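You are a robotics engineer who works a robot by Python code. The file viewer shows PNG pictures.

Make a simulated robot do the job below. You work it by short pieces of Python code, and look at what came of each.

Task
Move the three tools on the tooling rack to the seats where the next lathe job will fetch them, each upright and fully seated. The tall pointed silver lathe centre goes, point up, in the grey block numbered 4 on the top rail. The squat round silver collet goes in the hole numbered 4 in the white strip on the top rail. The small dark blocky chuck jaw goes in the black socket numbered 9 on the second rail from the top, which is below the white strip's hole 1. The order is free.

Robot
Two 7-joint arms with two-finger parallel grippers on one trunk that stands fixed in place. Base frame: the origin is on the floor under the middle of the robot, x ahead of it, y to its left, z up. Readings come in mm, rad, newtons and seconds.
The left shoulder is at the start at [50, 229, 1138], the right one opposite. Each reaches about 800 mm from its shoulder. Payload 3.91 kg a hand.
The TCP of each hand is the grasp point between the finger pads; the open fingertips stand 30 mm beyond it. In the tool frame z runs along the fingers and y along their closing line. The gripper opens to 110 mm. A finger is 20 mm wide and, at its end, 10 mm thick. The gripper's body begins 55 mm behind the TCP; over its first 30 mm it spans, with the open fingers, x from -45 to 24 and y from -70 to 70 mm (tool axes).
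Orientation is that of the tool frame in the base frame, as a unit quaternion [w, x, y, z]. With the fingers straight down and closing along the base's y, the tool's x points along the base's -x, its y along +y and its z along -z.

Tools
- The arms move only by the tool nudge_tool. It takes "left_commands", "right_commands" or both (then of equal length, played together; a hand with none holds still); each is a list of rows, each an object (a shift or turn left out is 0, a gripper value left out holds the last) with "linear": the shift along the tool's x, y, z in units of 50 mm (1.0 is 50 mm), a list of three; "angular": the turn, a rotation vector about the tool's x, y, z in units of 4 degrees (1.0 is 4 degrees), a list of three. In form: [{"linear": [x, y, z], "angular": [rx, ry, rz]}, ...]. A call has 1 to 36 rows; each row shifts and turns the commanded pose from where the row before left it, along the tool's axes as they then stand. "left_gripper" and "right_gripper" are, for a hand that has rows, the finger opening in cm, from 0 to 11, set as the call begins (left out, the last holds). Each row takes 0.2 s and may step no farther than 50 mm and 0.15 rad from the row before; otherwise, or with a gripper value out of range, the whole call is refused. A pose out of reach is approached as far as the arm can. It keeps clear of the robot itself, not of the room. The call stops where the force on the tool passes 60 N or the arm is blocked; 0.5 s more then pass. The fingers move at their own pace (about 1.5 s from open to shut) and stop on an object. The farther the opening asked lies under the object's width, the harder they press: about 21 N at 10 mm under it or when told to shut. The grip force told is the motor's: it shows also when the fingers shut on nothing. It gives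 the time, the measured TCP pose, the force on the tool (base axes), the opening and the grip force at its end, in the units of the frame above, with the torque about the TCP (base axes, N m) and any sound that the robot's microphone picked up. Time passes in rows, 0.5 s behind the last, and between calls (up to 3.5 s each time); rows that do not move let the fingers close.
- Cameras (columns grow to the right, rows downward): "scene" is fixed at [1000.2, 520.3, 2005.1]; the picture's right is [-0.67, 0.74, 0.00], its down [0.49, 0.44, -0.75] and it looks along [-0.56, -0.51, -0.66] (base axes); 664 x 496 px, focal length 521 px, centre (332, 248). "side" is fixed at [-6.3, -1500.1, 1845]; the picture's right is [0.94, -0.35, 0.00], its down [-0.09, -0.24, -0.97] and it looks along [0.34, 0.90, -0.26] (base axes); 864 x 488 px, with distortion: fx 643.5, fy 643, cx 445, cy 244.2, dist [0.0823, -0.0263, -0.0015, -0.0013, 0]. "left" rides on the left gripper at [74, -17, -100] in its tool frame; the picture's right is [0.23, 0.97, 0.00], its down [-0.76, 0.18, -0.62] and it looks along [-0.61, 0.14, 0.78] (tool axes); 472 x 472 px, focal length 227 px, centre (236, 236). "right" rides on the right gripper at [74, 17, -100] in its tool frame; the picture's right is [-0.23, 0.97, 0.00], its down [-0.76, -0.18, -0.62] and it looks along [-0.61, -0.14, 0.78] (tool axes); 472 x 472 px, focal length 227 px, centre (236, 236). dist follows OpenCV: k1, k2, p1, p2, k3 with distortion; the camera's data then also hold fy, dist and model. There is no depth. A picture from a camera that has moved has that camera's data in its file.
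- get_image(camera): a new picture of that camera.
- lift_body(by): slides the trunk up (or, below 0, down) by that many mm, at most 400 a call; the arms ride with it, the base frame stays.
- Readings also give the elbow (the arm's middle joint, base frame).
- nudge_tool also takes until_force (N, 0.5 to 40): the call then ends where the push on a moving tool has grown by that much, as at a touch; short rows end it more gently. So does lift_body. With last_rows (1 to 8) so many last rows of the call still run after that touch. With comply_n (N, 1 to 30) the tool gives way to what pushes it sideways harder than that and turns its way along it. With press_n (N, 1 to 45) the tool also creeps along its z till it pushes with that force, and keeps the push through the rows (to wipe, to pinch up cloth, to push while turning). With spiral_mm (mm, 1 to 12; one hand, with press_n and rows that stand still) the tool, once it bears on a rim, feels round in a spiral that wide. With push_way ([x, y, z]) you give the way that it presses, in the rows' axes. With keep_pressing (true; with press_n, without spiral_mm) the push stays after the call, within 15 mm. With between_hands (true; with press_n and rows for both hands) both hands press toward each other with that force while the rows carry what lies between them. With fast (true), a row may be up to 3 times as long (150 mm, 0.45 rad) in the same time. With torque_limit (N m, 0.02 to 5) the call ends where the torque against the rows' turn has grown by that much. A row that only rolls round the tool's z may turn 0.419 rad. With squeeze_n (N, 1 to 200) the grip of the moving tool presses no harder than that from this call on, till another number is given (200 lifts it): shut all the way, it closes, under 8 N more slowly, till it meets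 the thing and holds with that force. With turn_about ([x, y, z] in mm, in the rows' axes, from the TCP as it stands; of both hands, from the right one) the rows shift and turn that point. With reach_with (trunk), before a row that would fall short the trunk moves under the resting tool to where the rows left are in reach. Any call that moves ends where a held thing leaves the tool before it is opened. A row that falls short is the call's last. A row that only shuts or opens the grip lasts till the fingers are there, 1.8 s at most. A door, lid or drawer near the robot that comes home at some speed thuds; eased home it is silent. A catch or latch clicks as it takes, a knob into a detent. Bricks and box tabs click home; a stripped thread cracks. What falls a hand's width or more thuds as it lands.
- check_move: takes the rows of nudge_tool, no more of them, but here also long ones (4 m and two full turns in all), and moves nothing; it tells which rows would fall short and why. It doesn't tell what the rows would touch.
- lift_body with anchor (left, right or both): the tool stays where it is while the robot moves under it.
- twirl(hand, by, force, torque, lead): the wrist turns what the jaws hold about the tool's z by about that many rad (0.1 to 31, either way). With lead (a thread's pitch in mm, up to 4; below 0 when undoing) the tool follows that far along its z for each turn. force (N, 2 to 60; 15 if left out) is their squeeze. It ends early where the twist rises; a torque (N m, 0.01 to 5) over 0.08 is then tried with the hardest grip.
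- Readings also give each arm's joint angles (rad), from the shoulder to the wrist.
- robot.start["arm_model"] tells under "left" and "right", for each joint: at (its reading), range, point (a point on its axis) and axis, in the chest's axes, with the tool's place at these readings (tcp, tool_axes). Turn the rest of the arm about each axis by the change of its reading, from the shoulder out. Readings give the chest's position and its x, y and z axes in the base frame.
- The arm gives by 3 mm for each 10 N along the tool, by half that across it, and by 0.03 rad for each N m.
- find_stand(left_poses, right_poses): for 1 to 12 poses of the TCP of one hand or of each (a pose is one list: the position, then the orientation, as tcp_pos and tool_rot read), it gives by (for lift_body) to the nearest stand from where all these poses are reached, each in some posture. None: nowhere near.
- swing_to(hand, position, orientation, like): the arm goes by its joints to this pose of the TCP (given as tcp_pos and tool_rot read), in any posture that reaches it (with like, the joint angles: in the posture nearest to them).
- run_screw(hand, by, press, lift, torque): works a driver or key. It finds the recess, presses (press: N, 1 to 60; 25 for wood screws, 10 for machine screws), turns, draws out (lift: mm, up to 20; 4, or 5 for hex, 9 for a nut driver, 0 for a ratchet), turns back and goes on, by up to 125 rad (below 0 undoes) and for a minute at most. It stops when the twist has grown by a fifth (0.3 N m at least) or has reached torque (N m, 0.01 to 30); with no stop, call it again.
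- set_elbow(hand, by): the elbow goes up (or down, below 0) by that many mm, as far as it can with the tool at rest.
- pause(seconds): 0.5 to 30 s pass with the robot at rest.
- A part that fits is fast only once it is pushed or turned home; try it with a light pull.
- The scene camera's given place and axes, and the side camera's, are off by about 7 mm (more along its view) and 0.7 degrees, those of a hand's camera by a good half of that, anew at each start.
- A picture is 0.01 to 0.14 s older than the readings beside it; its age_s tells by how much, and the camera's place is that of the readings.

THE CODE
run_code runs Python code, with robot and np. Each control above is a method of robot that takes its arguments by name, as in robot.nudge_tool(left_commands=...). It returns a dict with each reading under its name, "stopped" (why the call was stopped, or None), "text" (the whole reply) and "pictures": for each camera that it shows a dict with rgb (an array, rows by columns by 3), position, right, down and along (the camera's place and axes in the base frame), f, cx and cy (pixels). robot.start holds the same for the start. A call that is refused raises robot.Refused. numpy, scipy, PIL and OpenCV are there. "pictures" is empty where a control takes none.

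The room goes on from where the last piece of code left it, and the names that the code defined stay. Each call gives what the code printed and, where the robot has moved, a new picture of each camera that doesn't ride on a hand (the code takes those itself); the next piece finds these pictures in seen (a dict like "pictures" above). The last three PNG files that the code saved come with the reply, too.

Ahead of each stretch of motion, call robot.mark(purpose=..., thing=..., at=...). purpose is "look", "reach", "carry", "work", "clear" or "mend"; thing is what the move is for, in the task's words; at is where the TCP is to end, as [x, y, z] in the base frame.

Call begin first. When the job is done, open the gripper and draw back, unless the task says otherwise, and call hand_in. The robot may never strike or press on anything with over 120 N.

Request:
begin()

```text
The code runs in /workdir/runs/start0.
time_s: 0.0
left_tcp_pos: [385.8, 229.7, 1363.0]
left_tool_rot: [0.0, 0.0, 1.0, -0.002]
left_wrist_force: [0.2, -0.5, 0.2]
left_ft_torque: [0.0, 0.02, -0.01]
left_finger_gap: 110.1
left_grip_force: 0.0
left_joint angles: [2.845, 0.424, -2.351, 1.147, 2.58, -2.011, 0.485]
left_elbow: [149.2, 340.4, 1408.4]
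right_tcp_pos: [490.4, -229.7, 1333.4]
right_tool_rot: [0.002, 0.0, 1.0, 0.0]
right_wrist_force: [0.0, 0.1, 0.3]
right_ft_torque: [0.02, 0.03, -0.03]
right_finger_gap: 110.2
right_grip_force: 0.0
right_joint angles: [2.543, 0.248, -2.384, 0.719, -0.632, 2.011, -2.857]
right_elbow: [232.4, -293.2, 1380.9]
trunk travel left (down, up): [-358.0, 145.0]
chest position: [0.8, -0.8, 1137.7]
chest axes: [[1.0, 0.0, 0.0], [0.0, 1.0, 0.0], [0.0, 0.0, 1.0]]
at 0 s; pictures: scene, side
```

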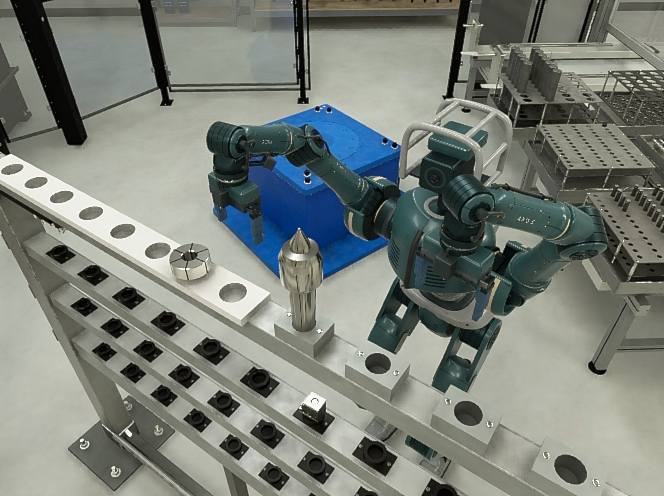

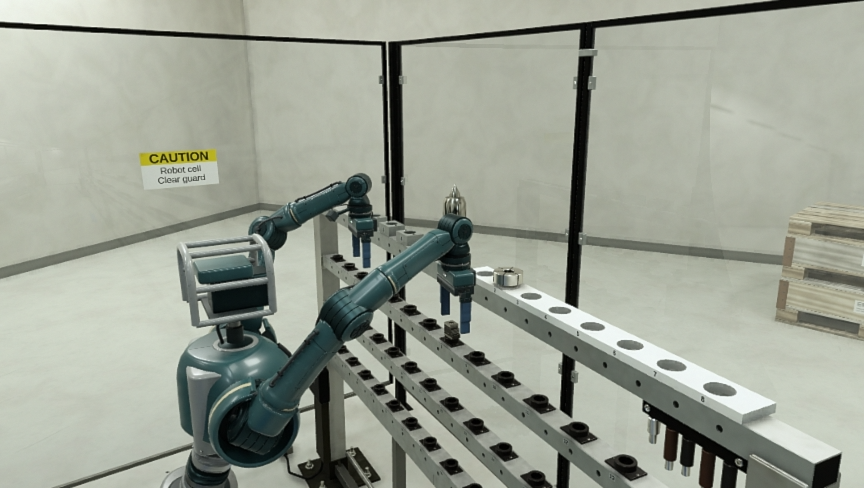

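```python
from PIL import Image
import cv2, json
print(robot.start.keys())
print(robot.start['arm_model'])
P={}
for c in ['scene','side','left','right']:
    r=robot.get_image(camera=c)
    p=r['pictures'][c]; P[c]=p
    print(c,{k:v for k,v in p.items() if k!='rgb'})
def save(p,name,box=None,s=2):
    im=Image.fromarray(p['rgb'] if isinstance(p,dict) else p)
    if box: im=im.crop(box)
    im=im.resize((int(im.width*s),int(im.height*s)),Image.LANCZOS); im.save(name)
save(P['scene'],'scene0.png');save(P['side'],'side0.png')
save(P['left'],'left0.png');save(P['right'],'right0.png')
```

```text
dict_keys(['stopped', 'text', 'time_s', 'left_tcp_pos', 'left_tool_rot', 'left_wrist_force', 'left_ft_torque', 'left_finger_gap', 'left_grip_force', 'left_joint angles', 'left_elbow', 'right_tcp_pos', 'right_tool_rot', 'right_wrist_force', 'right_ft_torque', 'right_finger_gap', 'right_grip_force', 'right_joint angles', 'right_elbow', 'trunk travel left (down, up)', 'chest position', 'chest axes', 'pictures', 'arm_model'])
{'left': {'at': [2.84558, 0.42342, -2.35113, 1.14668, 2.57995, -2.0101, 0.4859], 'range': [[-1.15192, 2.96706], [-0.40143, 2.56563], [-2.56563, 2.56563], [0.03491, 2.51327], [-2.86234, 2.86234], [-2.00713, 2.00713], [-3.00197, 3.00197]], 'point': [[50.0, 164.6, 0.0], [50.0, 229.0, 0.0], [74.7, 267.2, 81.1], [147.6, 343.4, 271.8], [223.1, 315.8, 328.0], [386.4, 229.8, 415.0], [386.3, 229.7, 360.0]], 'axis': [[0.0, -1.0, 0.0], [-0.9565, 0.0, 0.2918], [-0.266, -0.4109, -0.872], [0.5954, 0.6414, -0.4839], [-0.8004, 0.4213, -0.4264], [-0.4669, -0.8843, 0.0025], [0.0001, 0.0028, 1.0]], 'slides': [False, False, False, False, False, False, False], 'tcp': [386.3, 229.3, 225.0], 'tool_axes': [[-1.0, -0.0002, 0.0001], [-0.0002, 1.0, -0.0028], [-0.0001, -0.0028, -1.0]]}, 'right':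 {'at': [2.54364, 0.24819, -2.38377, 0.7182, -0.63216, 2.00992, -2.85745], 'range': [[-1.15192, 2.96706], [-0.40143, 2.56563], [-2.56563, 2.56563], [0.03491, 2.51327], [-2.86234, 2.86234], [-2.00713, 2.00713], [-3.00197, 3.00197]], 'point': [[50.0, -164.6, 0.0], [50.0, -229.0, 0.0], [100.8, -251.9, 74.5], [233.1, -291.8, 243.0], [313.2, -280.8, 298.5], [490.3, -229.1, 385.4], [490.4, -229.1, 330.4]], 'axis': [[0.0, -1.0, 0.0], [0.8265, 0.0, -0.563], [0.5457, -0.2457, 0.8011], [-0.4676, 0.7041, 0.5345], [0.8685, 0.2534, 0.426], [-0.2801, 0.96, -0.0001], [0.0009, 0.0002, -1.0]], 'slides': [False, False, False, False, False, False, False], 'tcp': [490.5, -229.1, 195.4], 'tool_axes': [[-1.0, 0.0003, -0.0009], [0.0003, 1.0, 0.0002], [0.0009, 0.0002, -1.0]]}}
scene {'position': array([1000.2,  520.3, 2005.1]), 'right': array([-0.6746,  0.7382,  0.    ]), 'down': array([ 0.4855,  0.4437, -0.7533]), 'along': array([-0.556 , -0.5082, -0.6577]), 'f': 521.2, 'cx': 332.0, 'cy': 248.0, 'age_s': 0.086}
side {'position': array([   -6.3, -1500.1,  1845. ]), 'right': array([ 0.9361, -0.3518,  0.    ]), 'down': array([-0.0901, -0.2398, -0.9666]), 'along': array([ 0.3401,  0.9048, -0.2561]), 'f': 643.5, 'cx': 445.0, 'cy': 244.2, 'fy': 643.0, 'dist': array([ 0.0823, -0.0263, -0.0015, -0.0013,  0.    ]), 'model': 'radial', 'age_s': 0.079}
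left {'position': array([ 313.2,  213. , 1462.2]), 'right': array([-0.2268,  0.9739, -0.0026]), 'down': array([0.7619, 0.1791, 0.6223]), 'along': array([ 0.6066,  0.1391, -0.7827]), 'f': 226.9, 'cx': 236.0, 'cy': 236.0, 'age_s': 0.017}
right {'position': array([ 417.4, -210.9, 1433.3]), 'right': array([0.2289, 0.9735, 0.0011]), 'down': array([ 0.7607, -0.1795,  0.6239]), 'along': array([ 0.6075, -0.142 , -0.7815]), 'f': 226.9, 'cx': 236.0, 'cy': 236.0, 'age_s': 0.021}
at 0 s; pictures: side0.png, left0.png, right0.png
```

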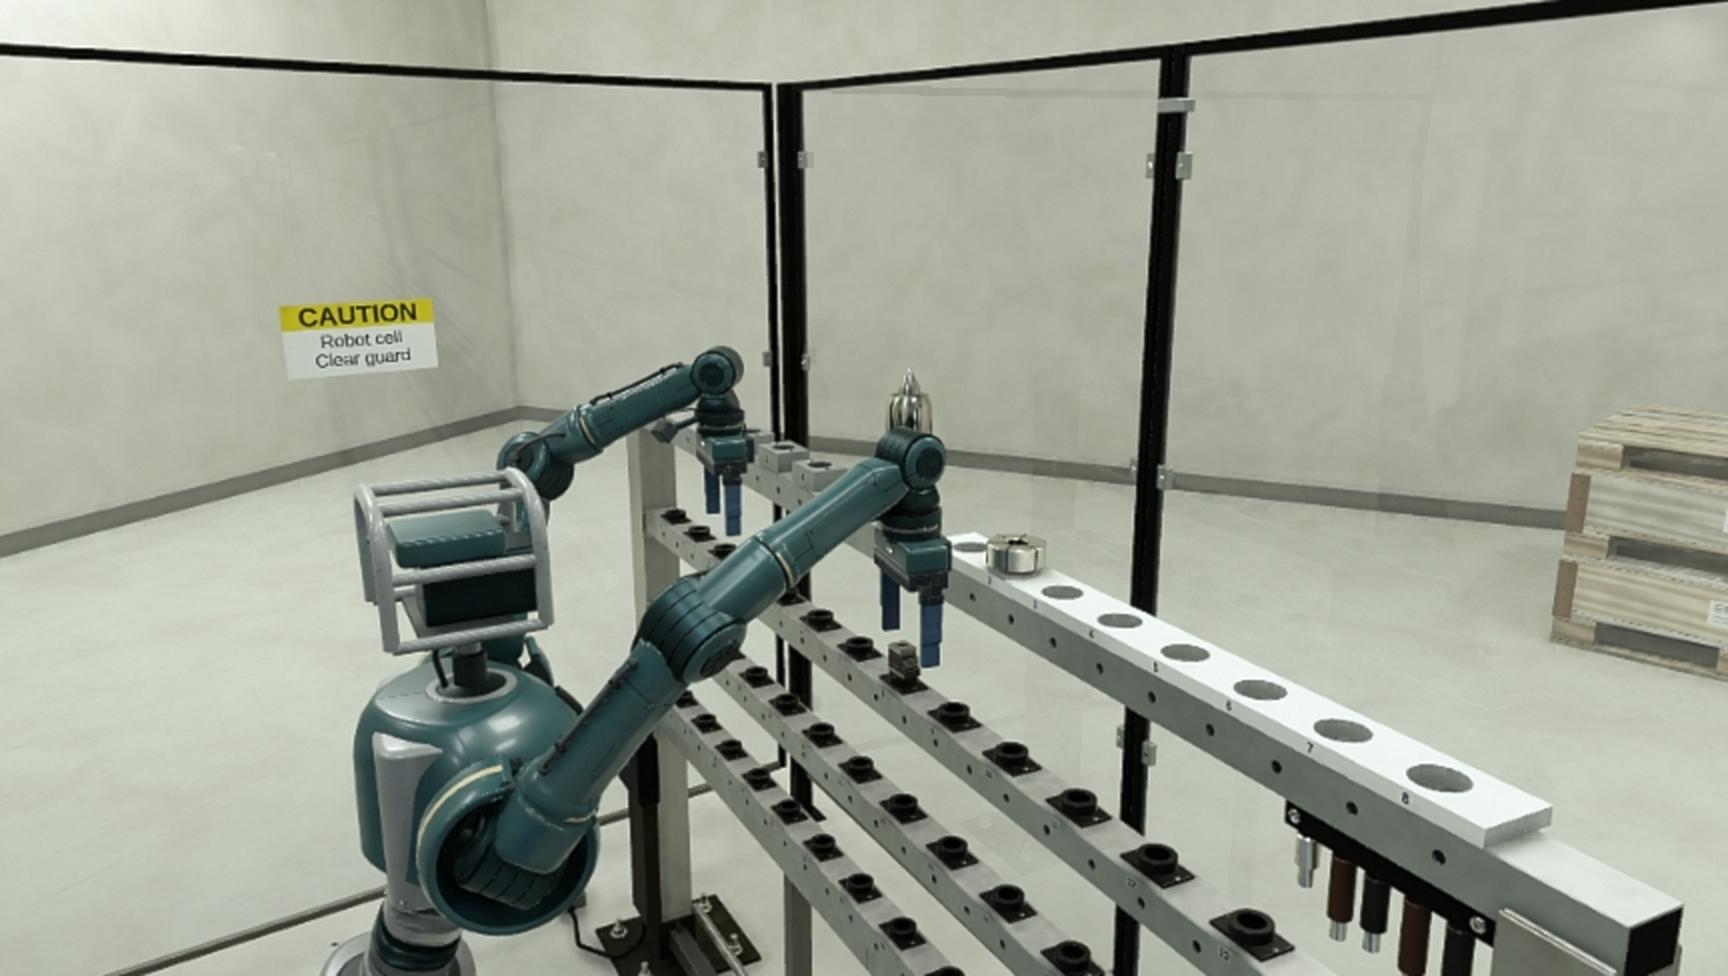

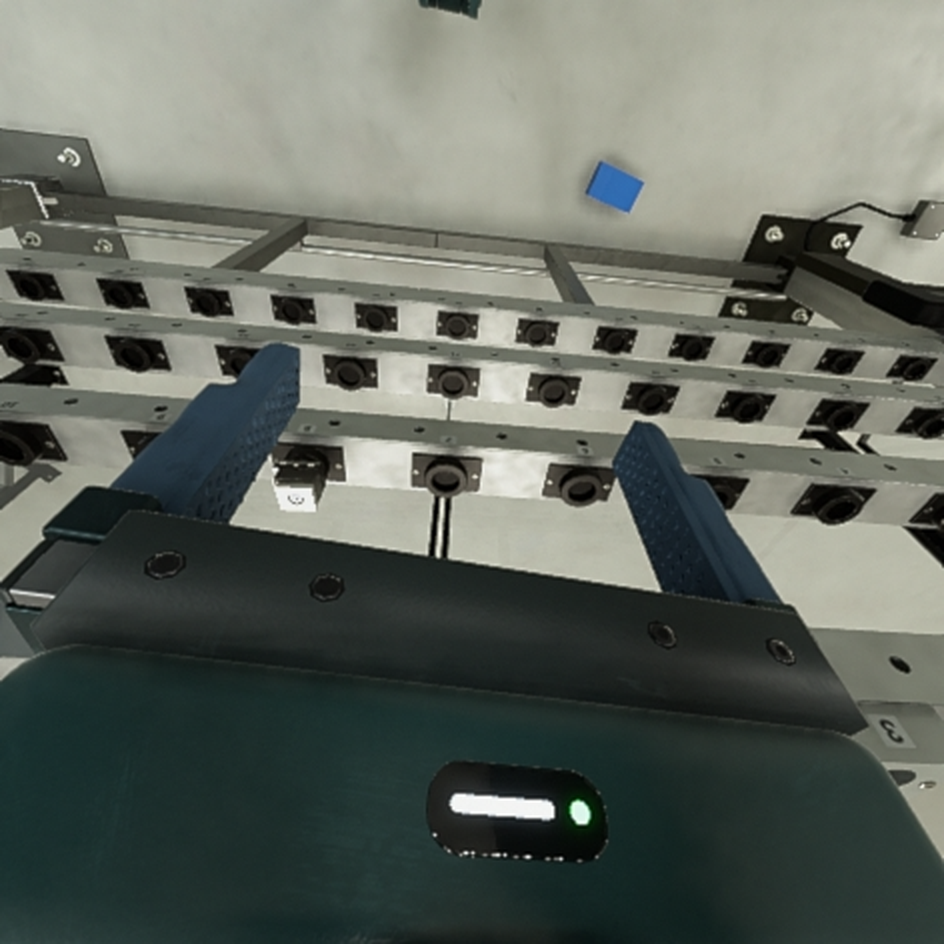

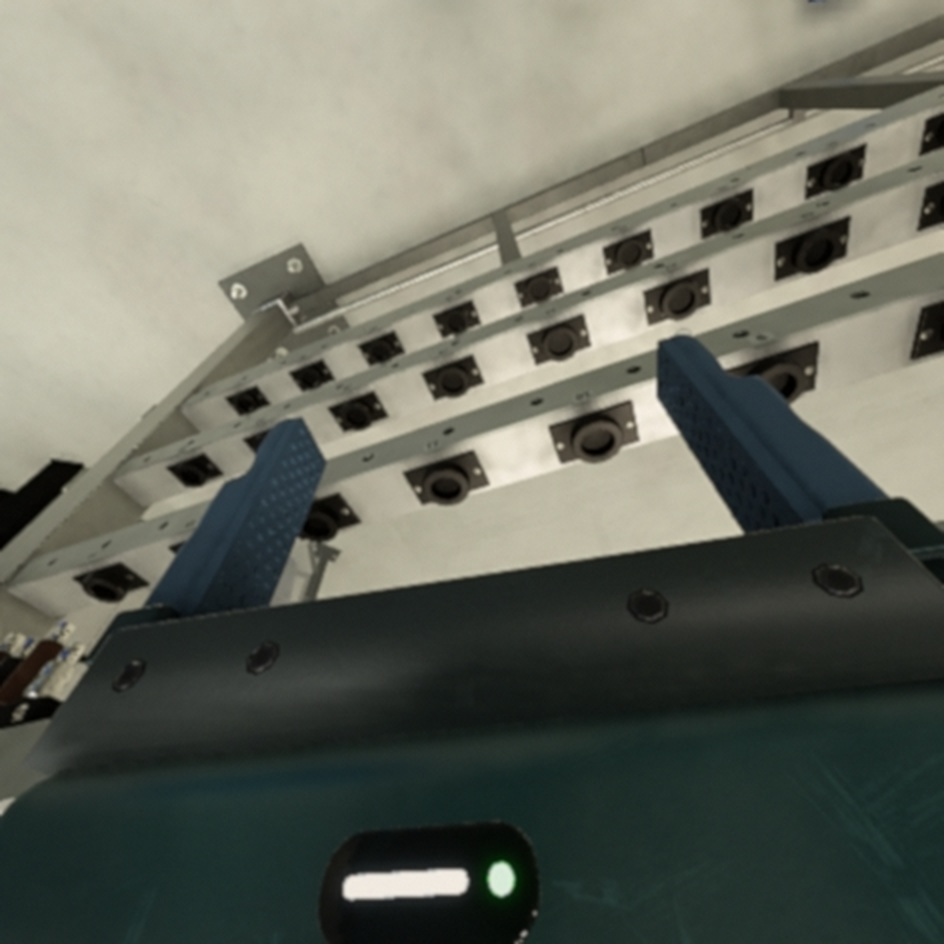

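```python
save(P['scene'],'a.png',(0,140,340,400),4)
save(P['scene'],'b.png',(250,210,664,496),4)
save(P['side'],'c.png',(300,170,600,390),5)
```

```text
at 0 s; pictures: a.png, b.png, c.png
```

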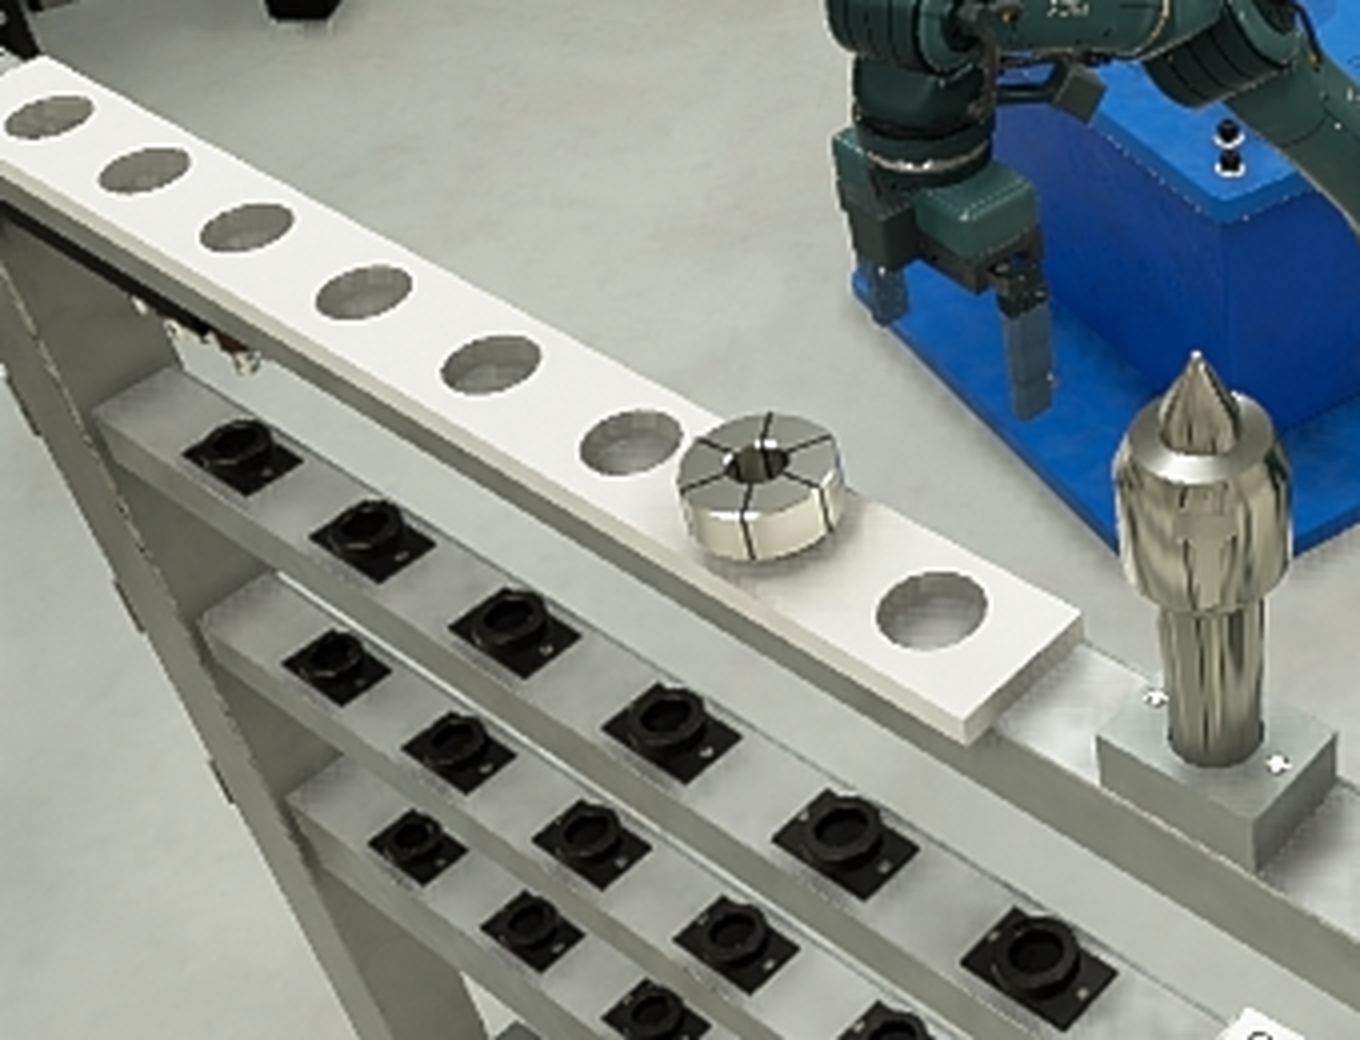

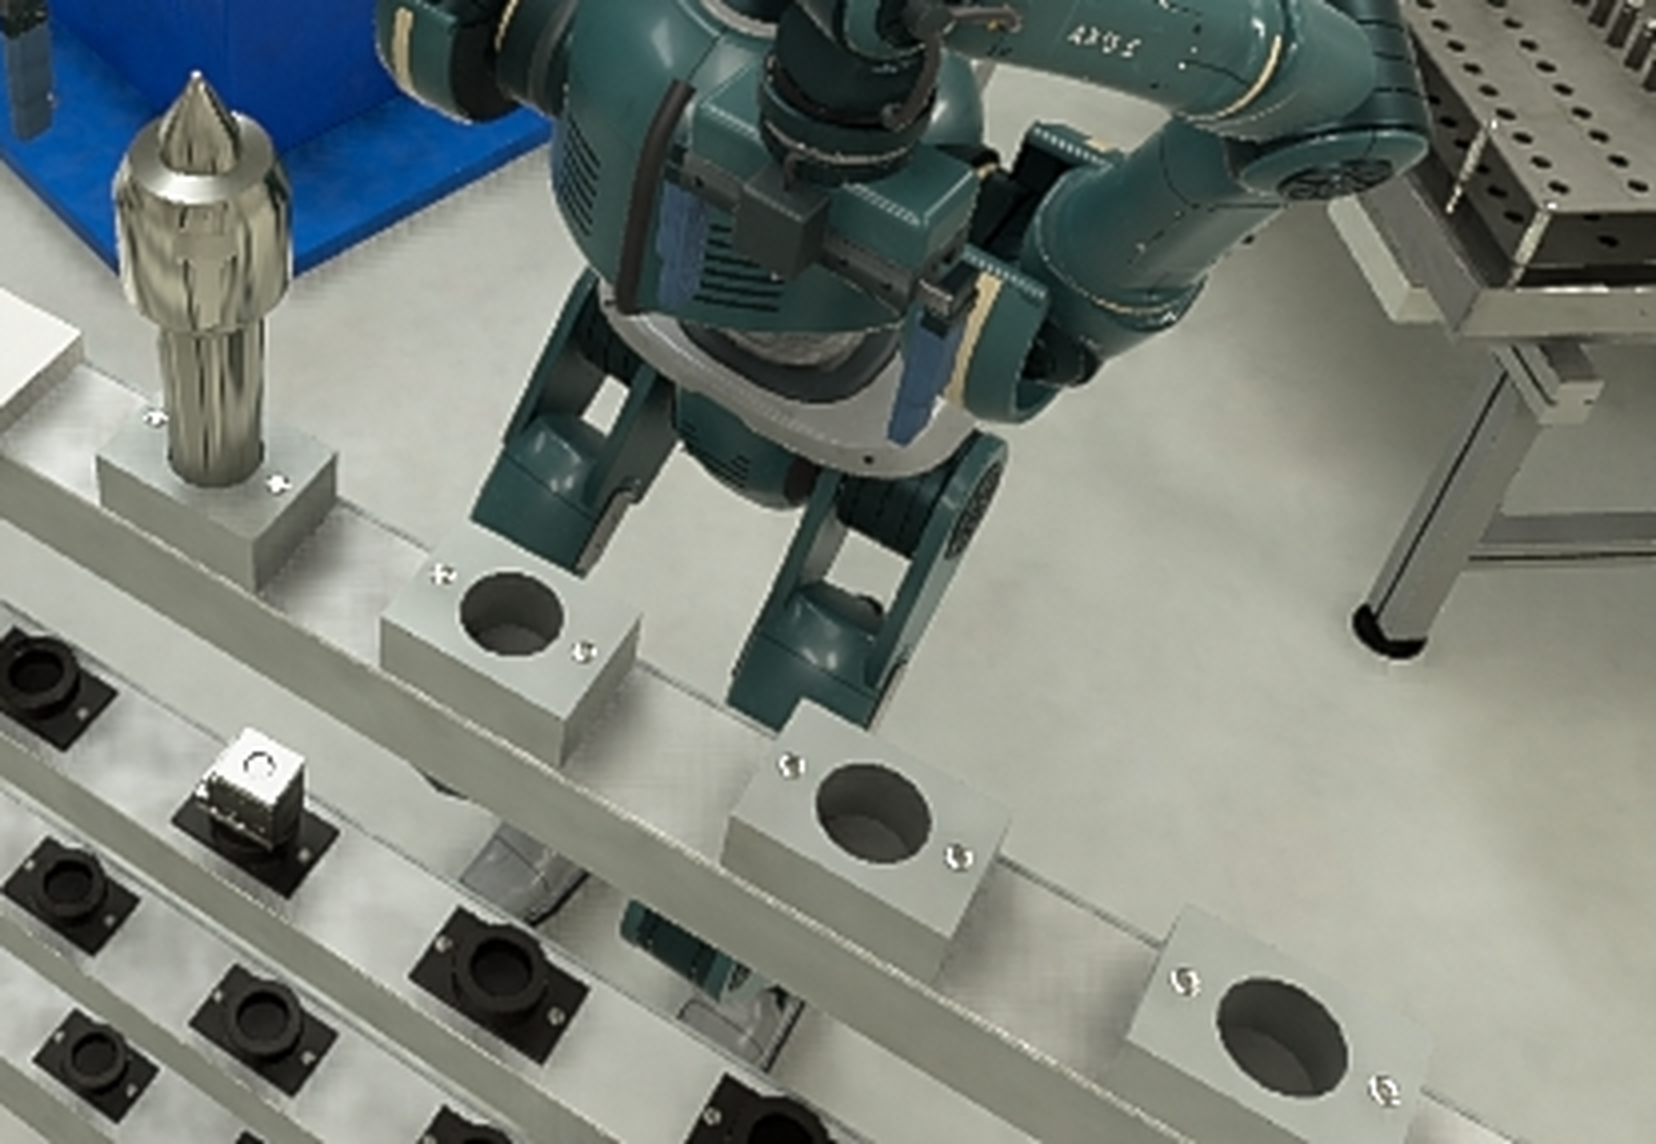

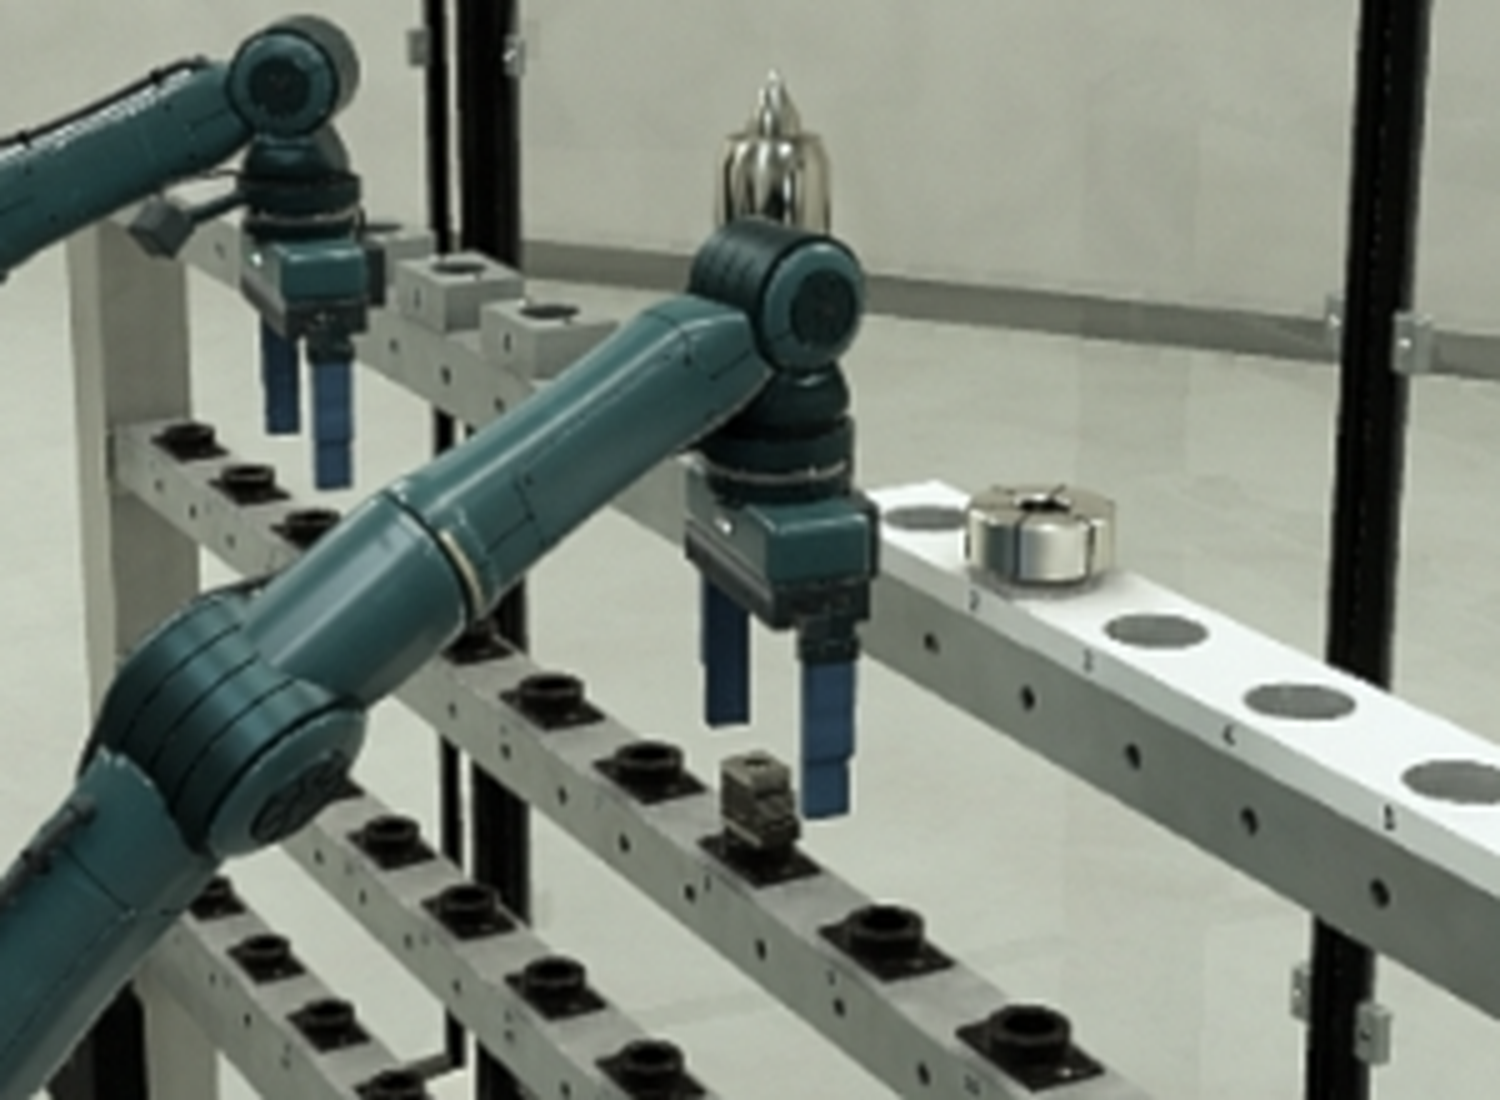

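```python
from scipy.spatial.transform import Rotation as Rot
from scipy.optimize import least_squares
np.set_printoptions(precision=2,suppress=True,linewidth=150)
def camR(p):
    M=np.array([p['right'],p['down'],p['along']],float).T
    u,s,vt=np.linalg.svd(M); return u@vt
def ray(p,uv):
    if 'dist' in p:
        K=np.array([[p['f'],0,p['cx']],[0,p['fy'],p['cy']],[0,0,1.]])
        x,y=cv2.undistortPoints(np.array([[uv]],float),K,np.array(p['dist']))[0,0]
    else: x,y=(uv[0]-p['cx'])/p['f'],(uv[1]-p['cy'])/p['f']
    d=camR(p)@np.array([x,y,1.]); return np.array(p['position'],float),d/np.linalg.norm(d)
def proj(p,X):
    X=np.atleast_2d(np.array(X,float)); c=(X-p['position'])@camR(p)
    x=c[:,0]/c[:,2]; y=c[:,1]/c[:,2]
    if 'dist' in p:
        k1,k2,p1,p2,k3=p['dist']; r2=x*x+y*y; k=1+k1*r2+k2*r2**2+k3*r2**3
        x,y=x*k+2*p1*x*y+p2*(r2+2*x*x), y*k+p1*(r2+2*y*y)+2*p2*x*y
    return np.squeeze(np.stack([p['cx']+p['f']*x,p['cy']+p.get('fy',p['f'])*y],1))
def tri(obs):
    A=np.zeros((3,3));b=np.zeros(3)
    for p,uv in obs:
        o,d=ray(p,uv); M=np.eye(3)-np.outer(d,d); A+=M;b+=M@o
    X=np.linalg.solve(A,b)
    return X,[np.round(proj(p,X)-uv,1) for p,uv in obs]
def onz(p,uv,z):
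    o,d=ray(p,uv); return o+d*(z-o[2])/d[2]
S,D,L,R=P['scene'],P['side'],P['left'],P['right']
pts={'h8':[(S,(12.25,169.25)),(D,(719,388.5))],'h7':[(S,(36,182.5)),(D,(671.5,365))],'h6':[(S,(61.75,196.75)),(D,(630,344.5))],
'h5':[(S,(90.75,213)),(D,(592.5,326))],'h4':[(S,(122.5,231)),(D,(559.8,310.2))],'h3':[(S,(157.75,250.5)),(D,(531.2,296))],'h1':[(S,(232.75,292.5)),(D,(485.4,273.4))],
'collet':[(S,(189.25,255.5)),(D,(508,270.6))],'tip':[(S,(299,228)),(D,(454.6,183.6))],
'b_a':[(S,(250+511/4,210+613/4)),(D,(300+549/5,170+312/5))],'b_b':[(S,(250+873/4,210+813/4)),(D,(300+457/5,170+268/5))],
'jawtop':[(S,(250+259/4,210+765/4)),(D,(300+756/5,170+761/5)),(L,(148,249))],
's7':[(S,(250+500/4,210+966/4)),(D,(300+649/5,170+753/5)),(L,(222.5,239.5))],
's9':[(S,(250+42/4,210+672/4)),(D,(300+885/5,170+918/5))],
's10':[(S,(845/4,140+827/4)),(D,(300+1030/5,170+1018/5))]}
for k,o in pts.items(): print(k,*tri(o))
save(L,'a.png',(60,180,472,400),4)
save(D,'b.png',(350,200,450,270),12)
save(D,'c.png',(400,310,640,488),6)
```

```text
h8 [ 742.63 -748.67 1341.12] [array([-4.9, -1.2]), array([-6. ,  2.4])]
h7 [ 730.24 -650.68 1341.16] [array([-4.9, -0.9]), array([-5.4,  1.8])]
h6 [ 717.42 -551.06 1341.7 ] [array([-4.6, -0.5]), array([-4.7,  1.3])]
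h5 [ 704.13 -446.63 1342.28] [array([-4.1, -0.1]), array([-3.8,  0.8])]
h4 [ 690.58 -342.14 1342.18] [array([-3.5,  0.3]), array([-3.1,  0.4])]
h3 [ 676.69 -237.17 1342.65] [array([-3.3,  0.6]), array([-2.7,  0.1])]
h1 [ 650.23  -40.62 1343.75] [array([-2.2,  0.7]), array([-1.5, -0.2])]
collet [ 663.62 -141.43 1378.82] [array([-2.9,  0.7]), array([-2.1, -0.1])]
tip [ 624.84  112.86 1557.4 ] [array([-1.9,  1.1]), array([-1. , -0.4])]
b_a [ 577.45  263.85 1376.72] [array([ 18.4, -12. ]), array([10.3,  4.1])]
b_b [ 557.95  404.9  1372.77] [array([ 18., -13.]), array([8.7, 4.4])]
jawtop [ 620.86  122.91 1150.18] [array([-2.7, -1.7]), array([-0.7,  0.2]), array([3. , 0.1])]
s7 [ 603.04  256.63 1107.36] [array([-2.6, -1.5]), array([-0.3,  0.4]), array([2.5, 0.4])]
s9 [ 641.29  -11.14 1107.34] [array([-2.3,  0.9]), array([-1.8, -0.2])]
s10 [ 660.57 -149.27 1108.08] [array([-2.7,  0.8]), array([-2.3, -0.1])]
at 0 s; pictures: a.png, b.png, c.png
```

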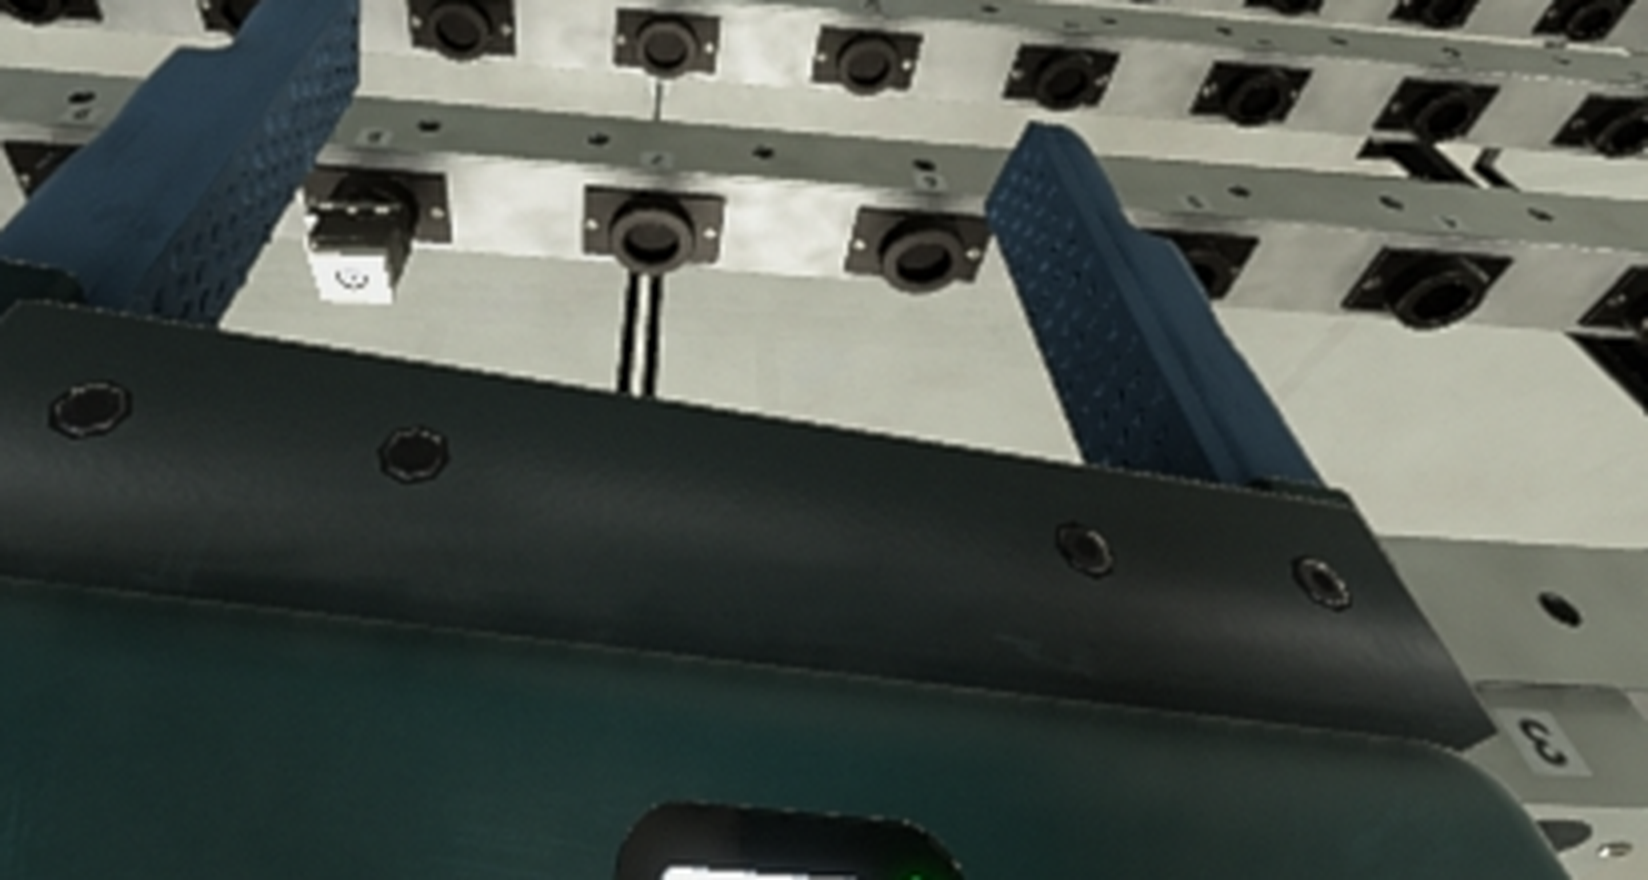

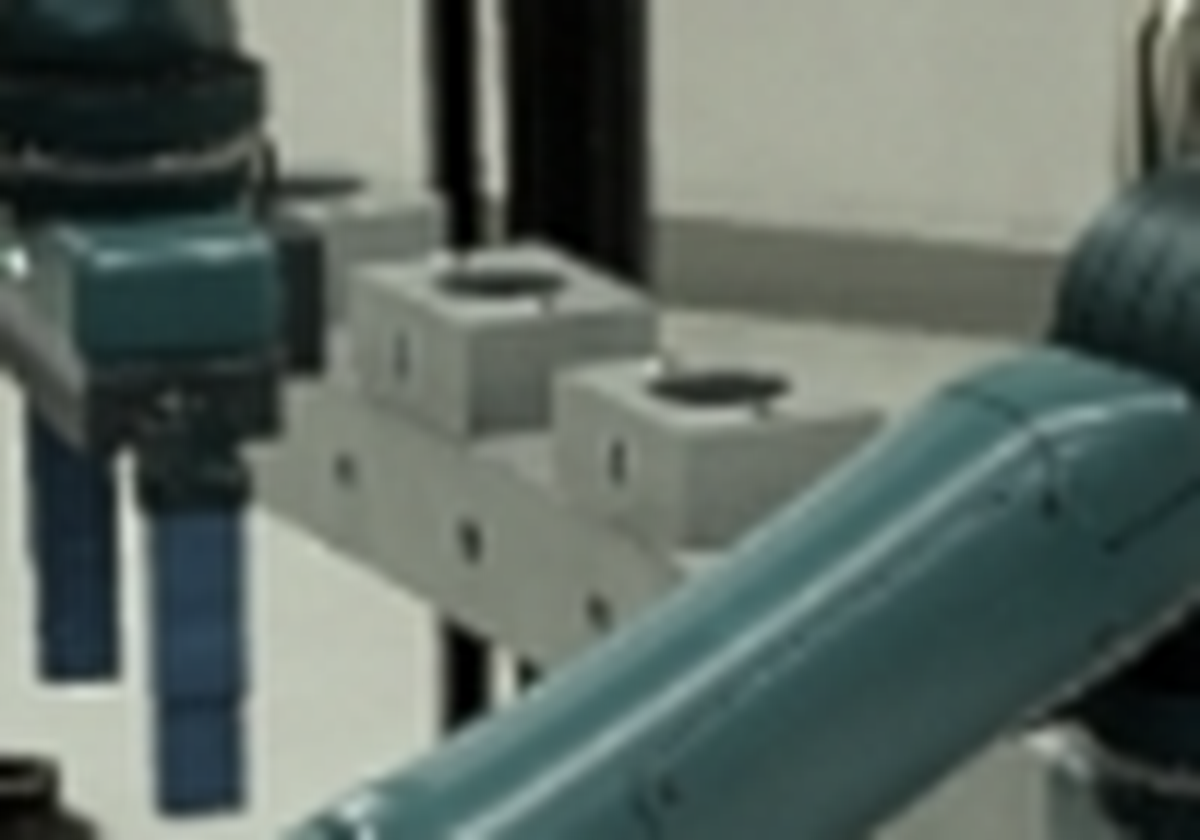

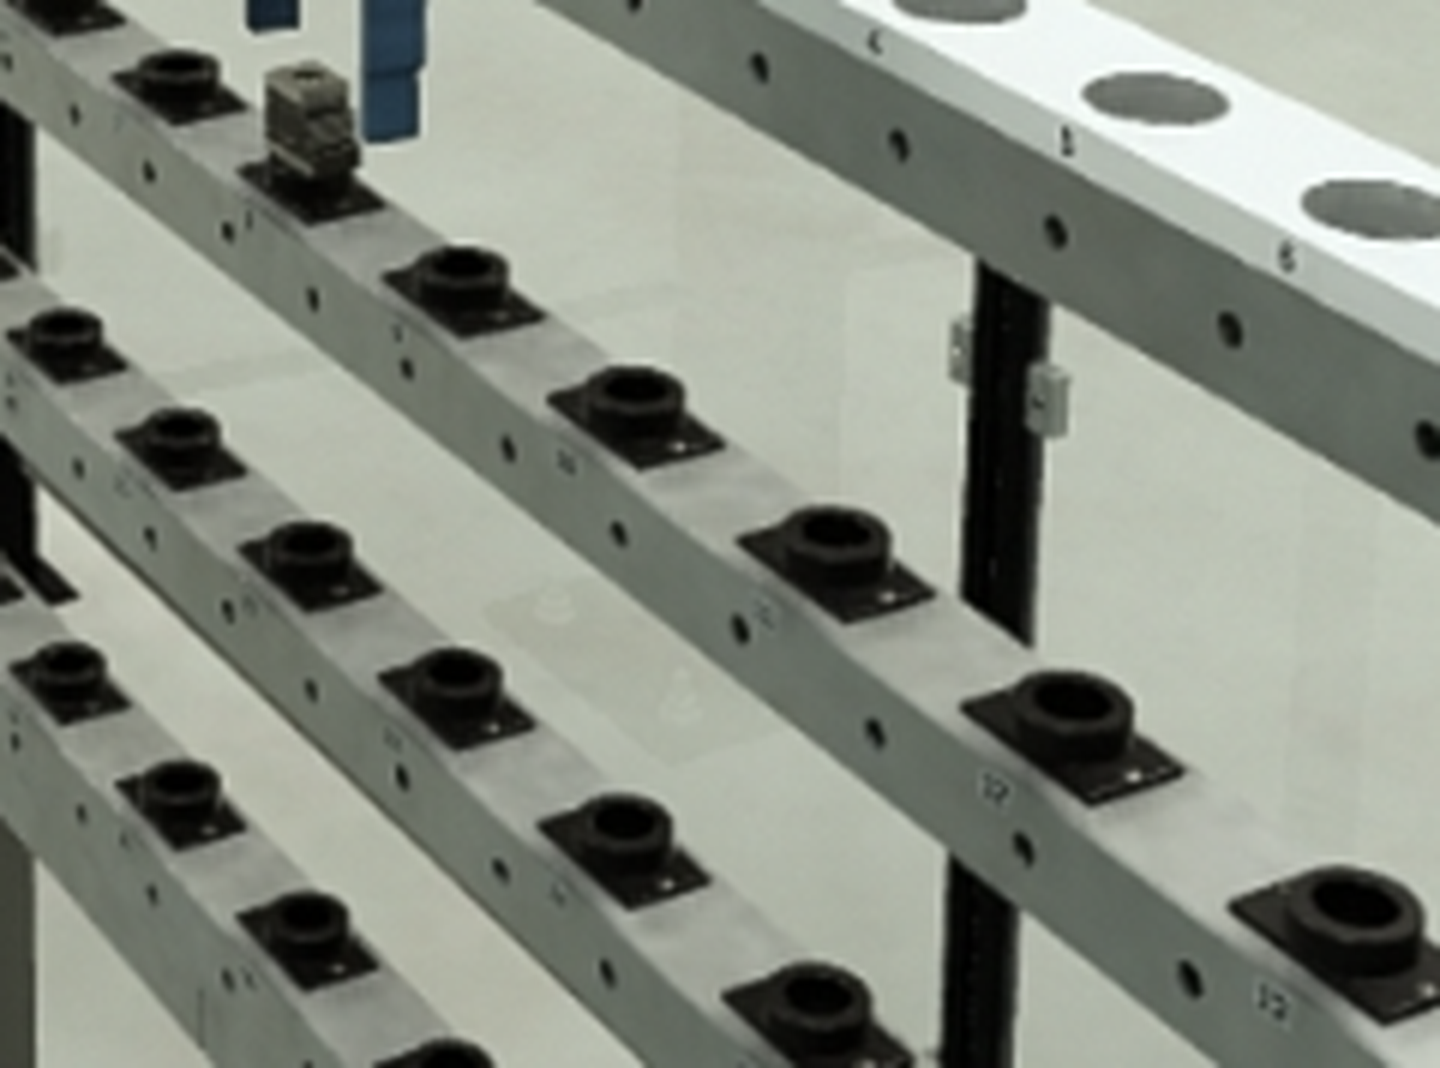

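```python
def avg(c,n=6):
    ps=[robot.get_image(camera=c)['pictures'][c] for _ in range(n)]
    p=dict(ps[-1]); p['rgb']=np.clip(np.mean([q['rgb'].astype(float) for q in ps],0),0,255).round().astype(np.uint8); return p
S,D,L,R=[avg(c) for c in ['scene','side','left','right']]
S0,D0,L0,R0=S,D,L,R
from PIL import ImageDraw
def zoom(p,name,box,s,gamma=1.0,marks=None,lines=None,grid=10):
    a=p['rgb'] if isinstance(p,dict) else p
    a=(255*(a/255.)**gamma).astype(np.uint8)
    im=Image.fromarray(a).crop(box); im=im.resize((int(im.width*s),int(im.height*s)),Image.BICUBIC)
    d=ImageDraw.Draw(im)
    if grid:
        for x in range((box[0]+grid-1)//grid*grid,box[2],grid):
            d.line([((x-box[0])*s,0),((x-box[0])*s,6)],fill='yellow'); d.text(((x-box[0])*s+2,6),str(x),fill='red')
        for y in range((box[1]+grid-1)//grid*grid,box[3],grid):
            d.line([(0,(y-box[1])*s),(6,(y-box[1])*s)],fill='yellow'); d.text((8,(y-box[1])*s-4),str(y),fill='red')
    if marks is not None:
        for u,v in np.atleast_2d(marks):
            x,y=(u-box[0])*s,(v-box[1])*s; d.ellipse([x-2,y-2,x+2,y+2],fill='red')
    if lines:
        for ln in lines:
            d.line([((u-box[0])*s,(v-box[1])*s) for u,v in ln],fill=(255,0,0),width=1)
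    if name: im.save(name)
    return im
def pose(r,h):
    q=r[h+'_tool_rot']; return np.array(r[h+'_tcp_pos'],float),Rot.from_quat([q[1],q[2],q[3],q[0]]).as_matrix()
def fing(r,h):
    t,M=pose(r,h); g=r[h+'_finger_gap']/2; out=[]
    for s in (-1,1):
        out.append(np.array([[x,s*(g+y),30] for x,y in [(-10,0),(10,0),(10,10),(-10,10),(-10,0)]])@M.T+t)
    return out
st=robot.start
def cat(ims,name):
    W=sum(i.width for i in ims);H=max(i.height for i in ims); o=Image.new('RGB',(W,H));x=0
    for i in ims:o.paste(i,(x,0));x+=i.width
    o.save(name)
F=fing(st,'left')+fing(st,'right')
cat([zoom(S,None,(205,195,275,255),10,0.7,lines=[proj(S,f) for f in F]),zoom(S,None,(405,265,495,330),10,0.7,lines=[proj(S,f) for f in F])],'a.png')
cat([zoom(D,None,(340,235,390,280),14,0.7,lines=[proj(D,f) for f in F]),zoom(D,None,(430,295,480,345),14,0.7,lines=[proj(D,f) for f in F])],'b.png')
cat([zoom(L,None,(90,140,380,320),3,0.7,lines=[proj(L,f) for f in F[:2]]),zoom(R,None,(90,140,380,320),3,0.7,lines=[proj(R,f) for f in F[2:]])],'c.png')
print(tri([(S,(250+873/4,210+813/4)),(D,(300+549/5,170+312/5))]),tri([(S,(250+1283/4,210+1037/4)),(D,(300+457/5,170+268/5))]))
print(onz(L,(60+1540/4,180+743/4),1345))
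```

```text
(array([ 585.16,  394.18, 1359.37]), [array([-0.9,  0.6]), array([-0.4, -0.2])]) (array([ 565.33,  532.23, 1359.27]), [array([-0.3,  0.2]), array([-0.1, -0.1])])
[ 540.75  523.88 1345.  ]
at 0 s; pictures: a.png, b.png, c.png
```

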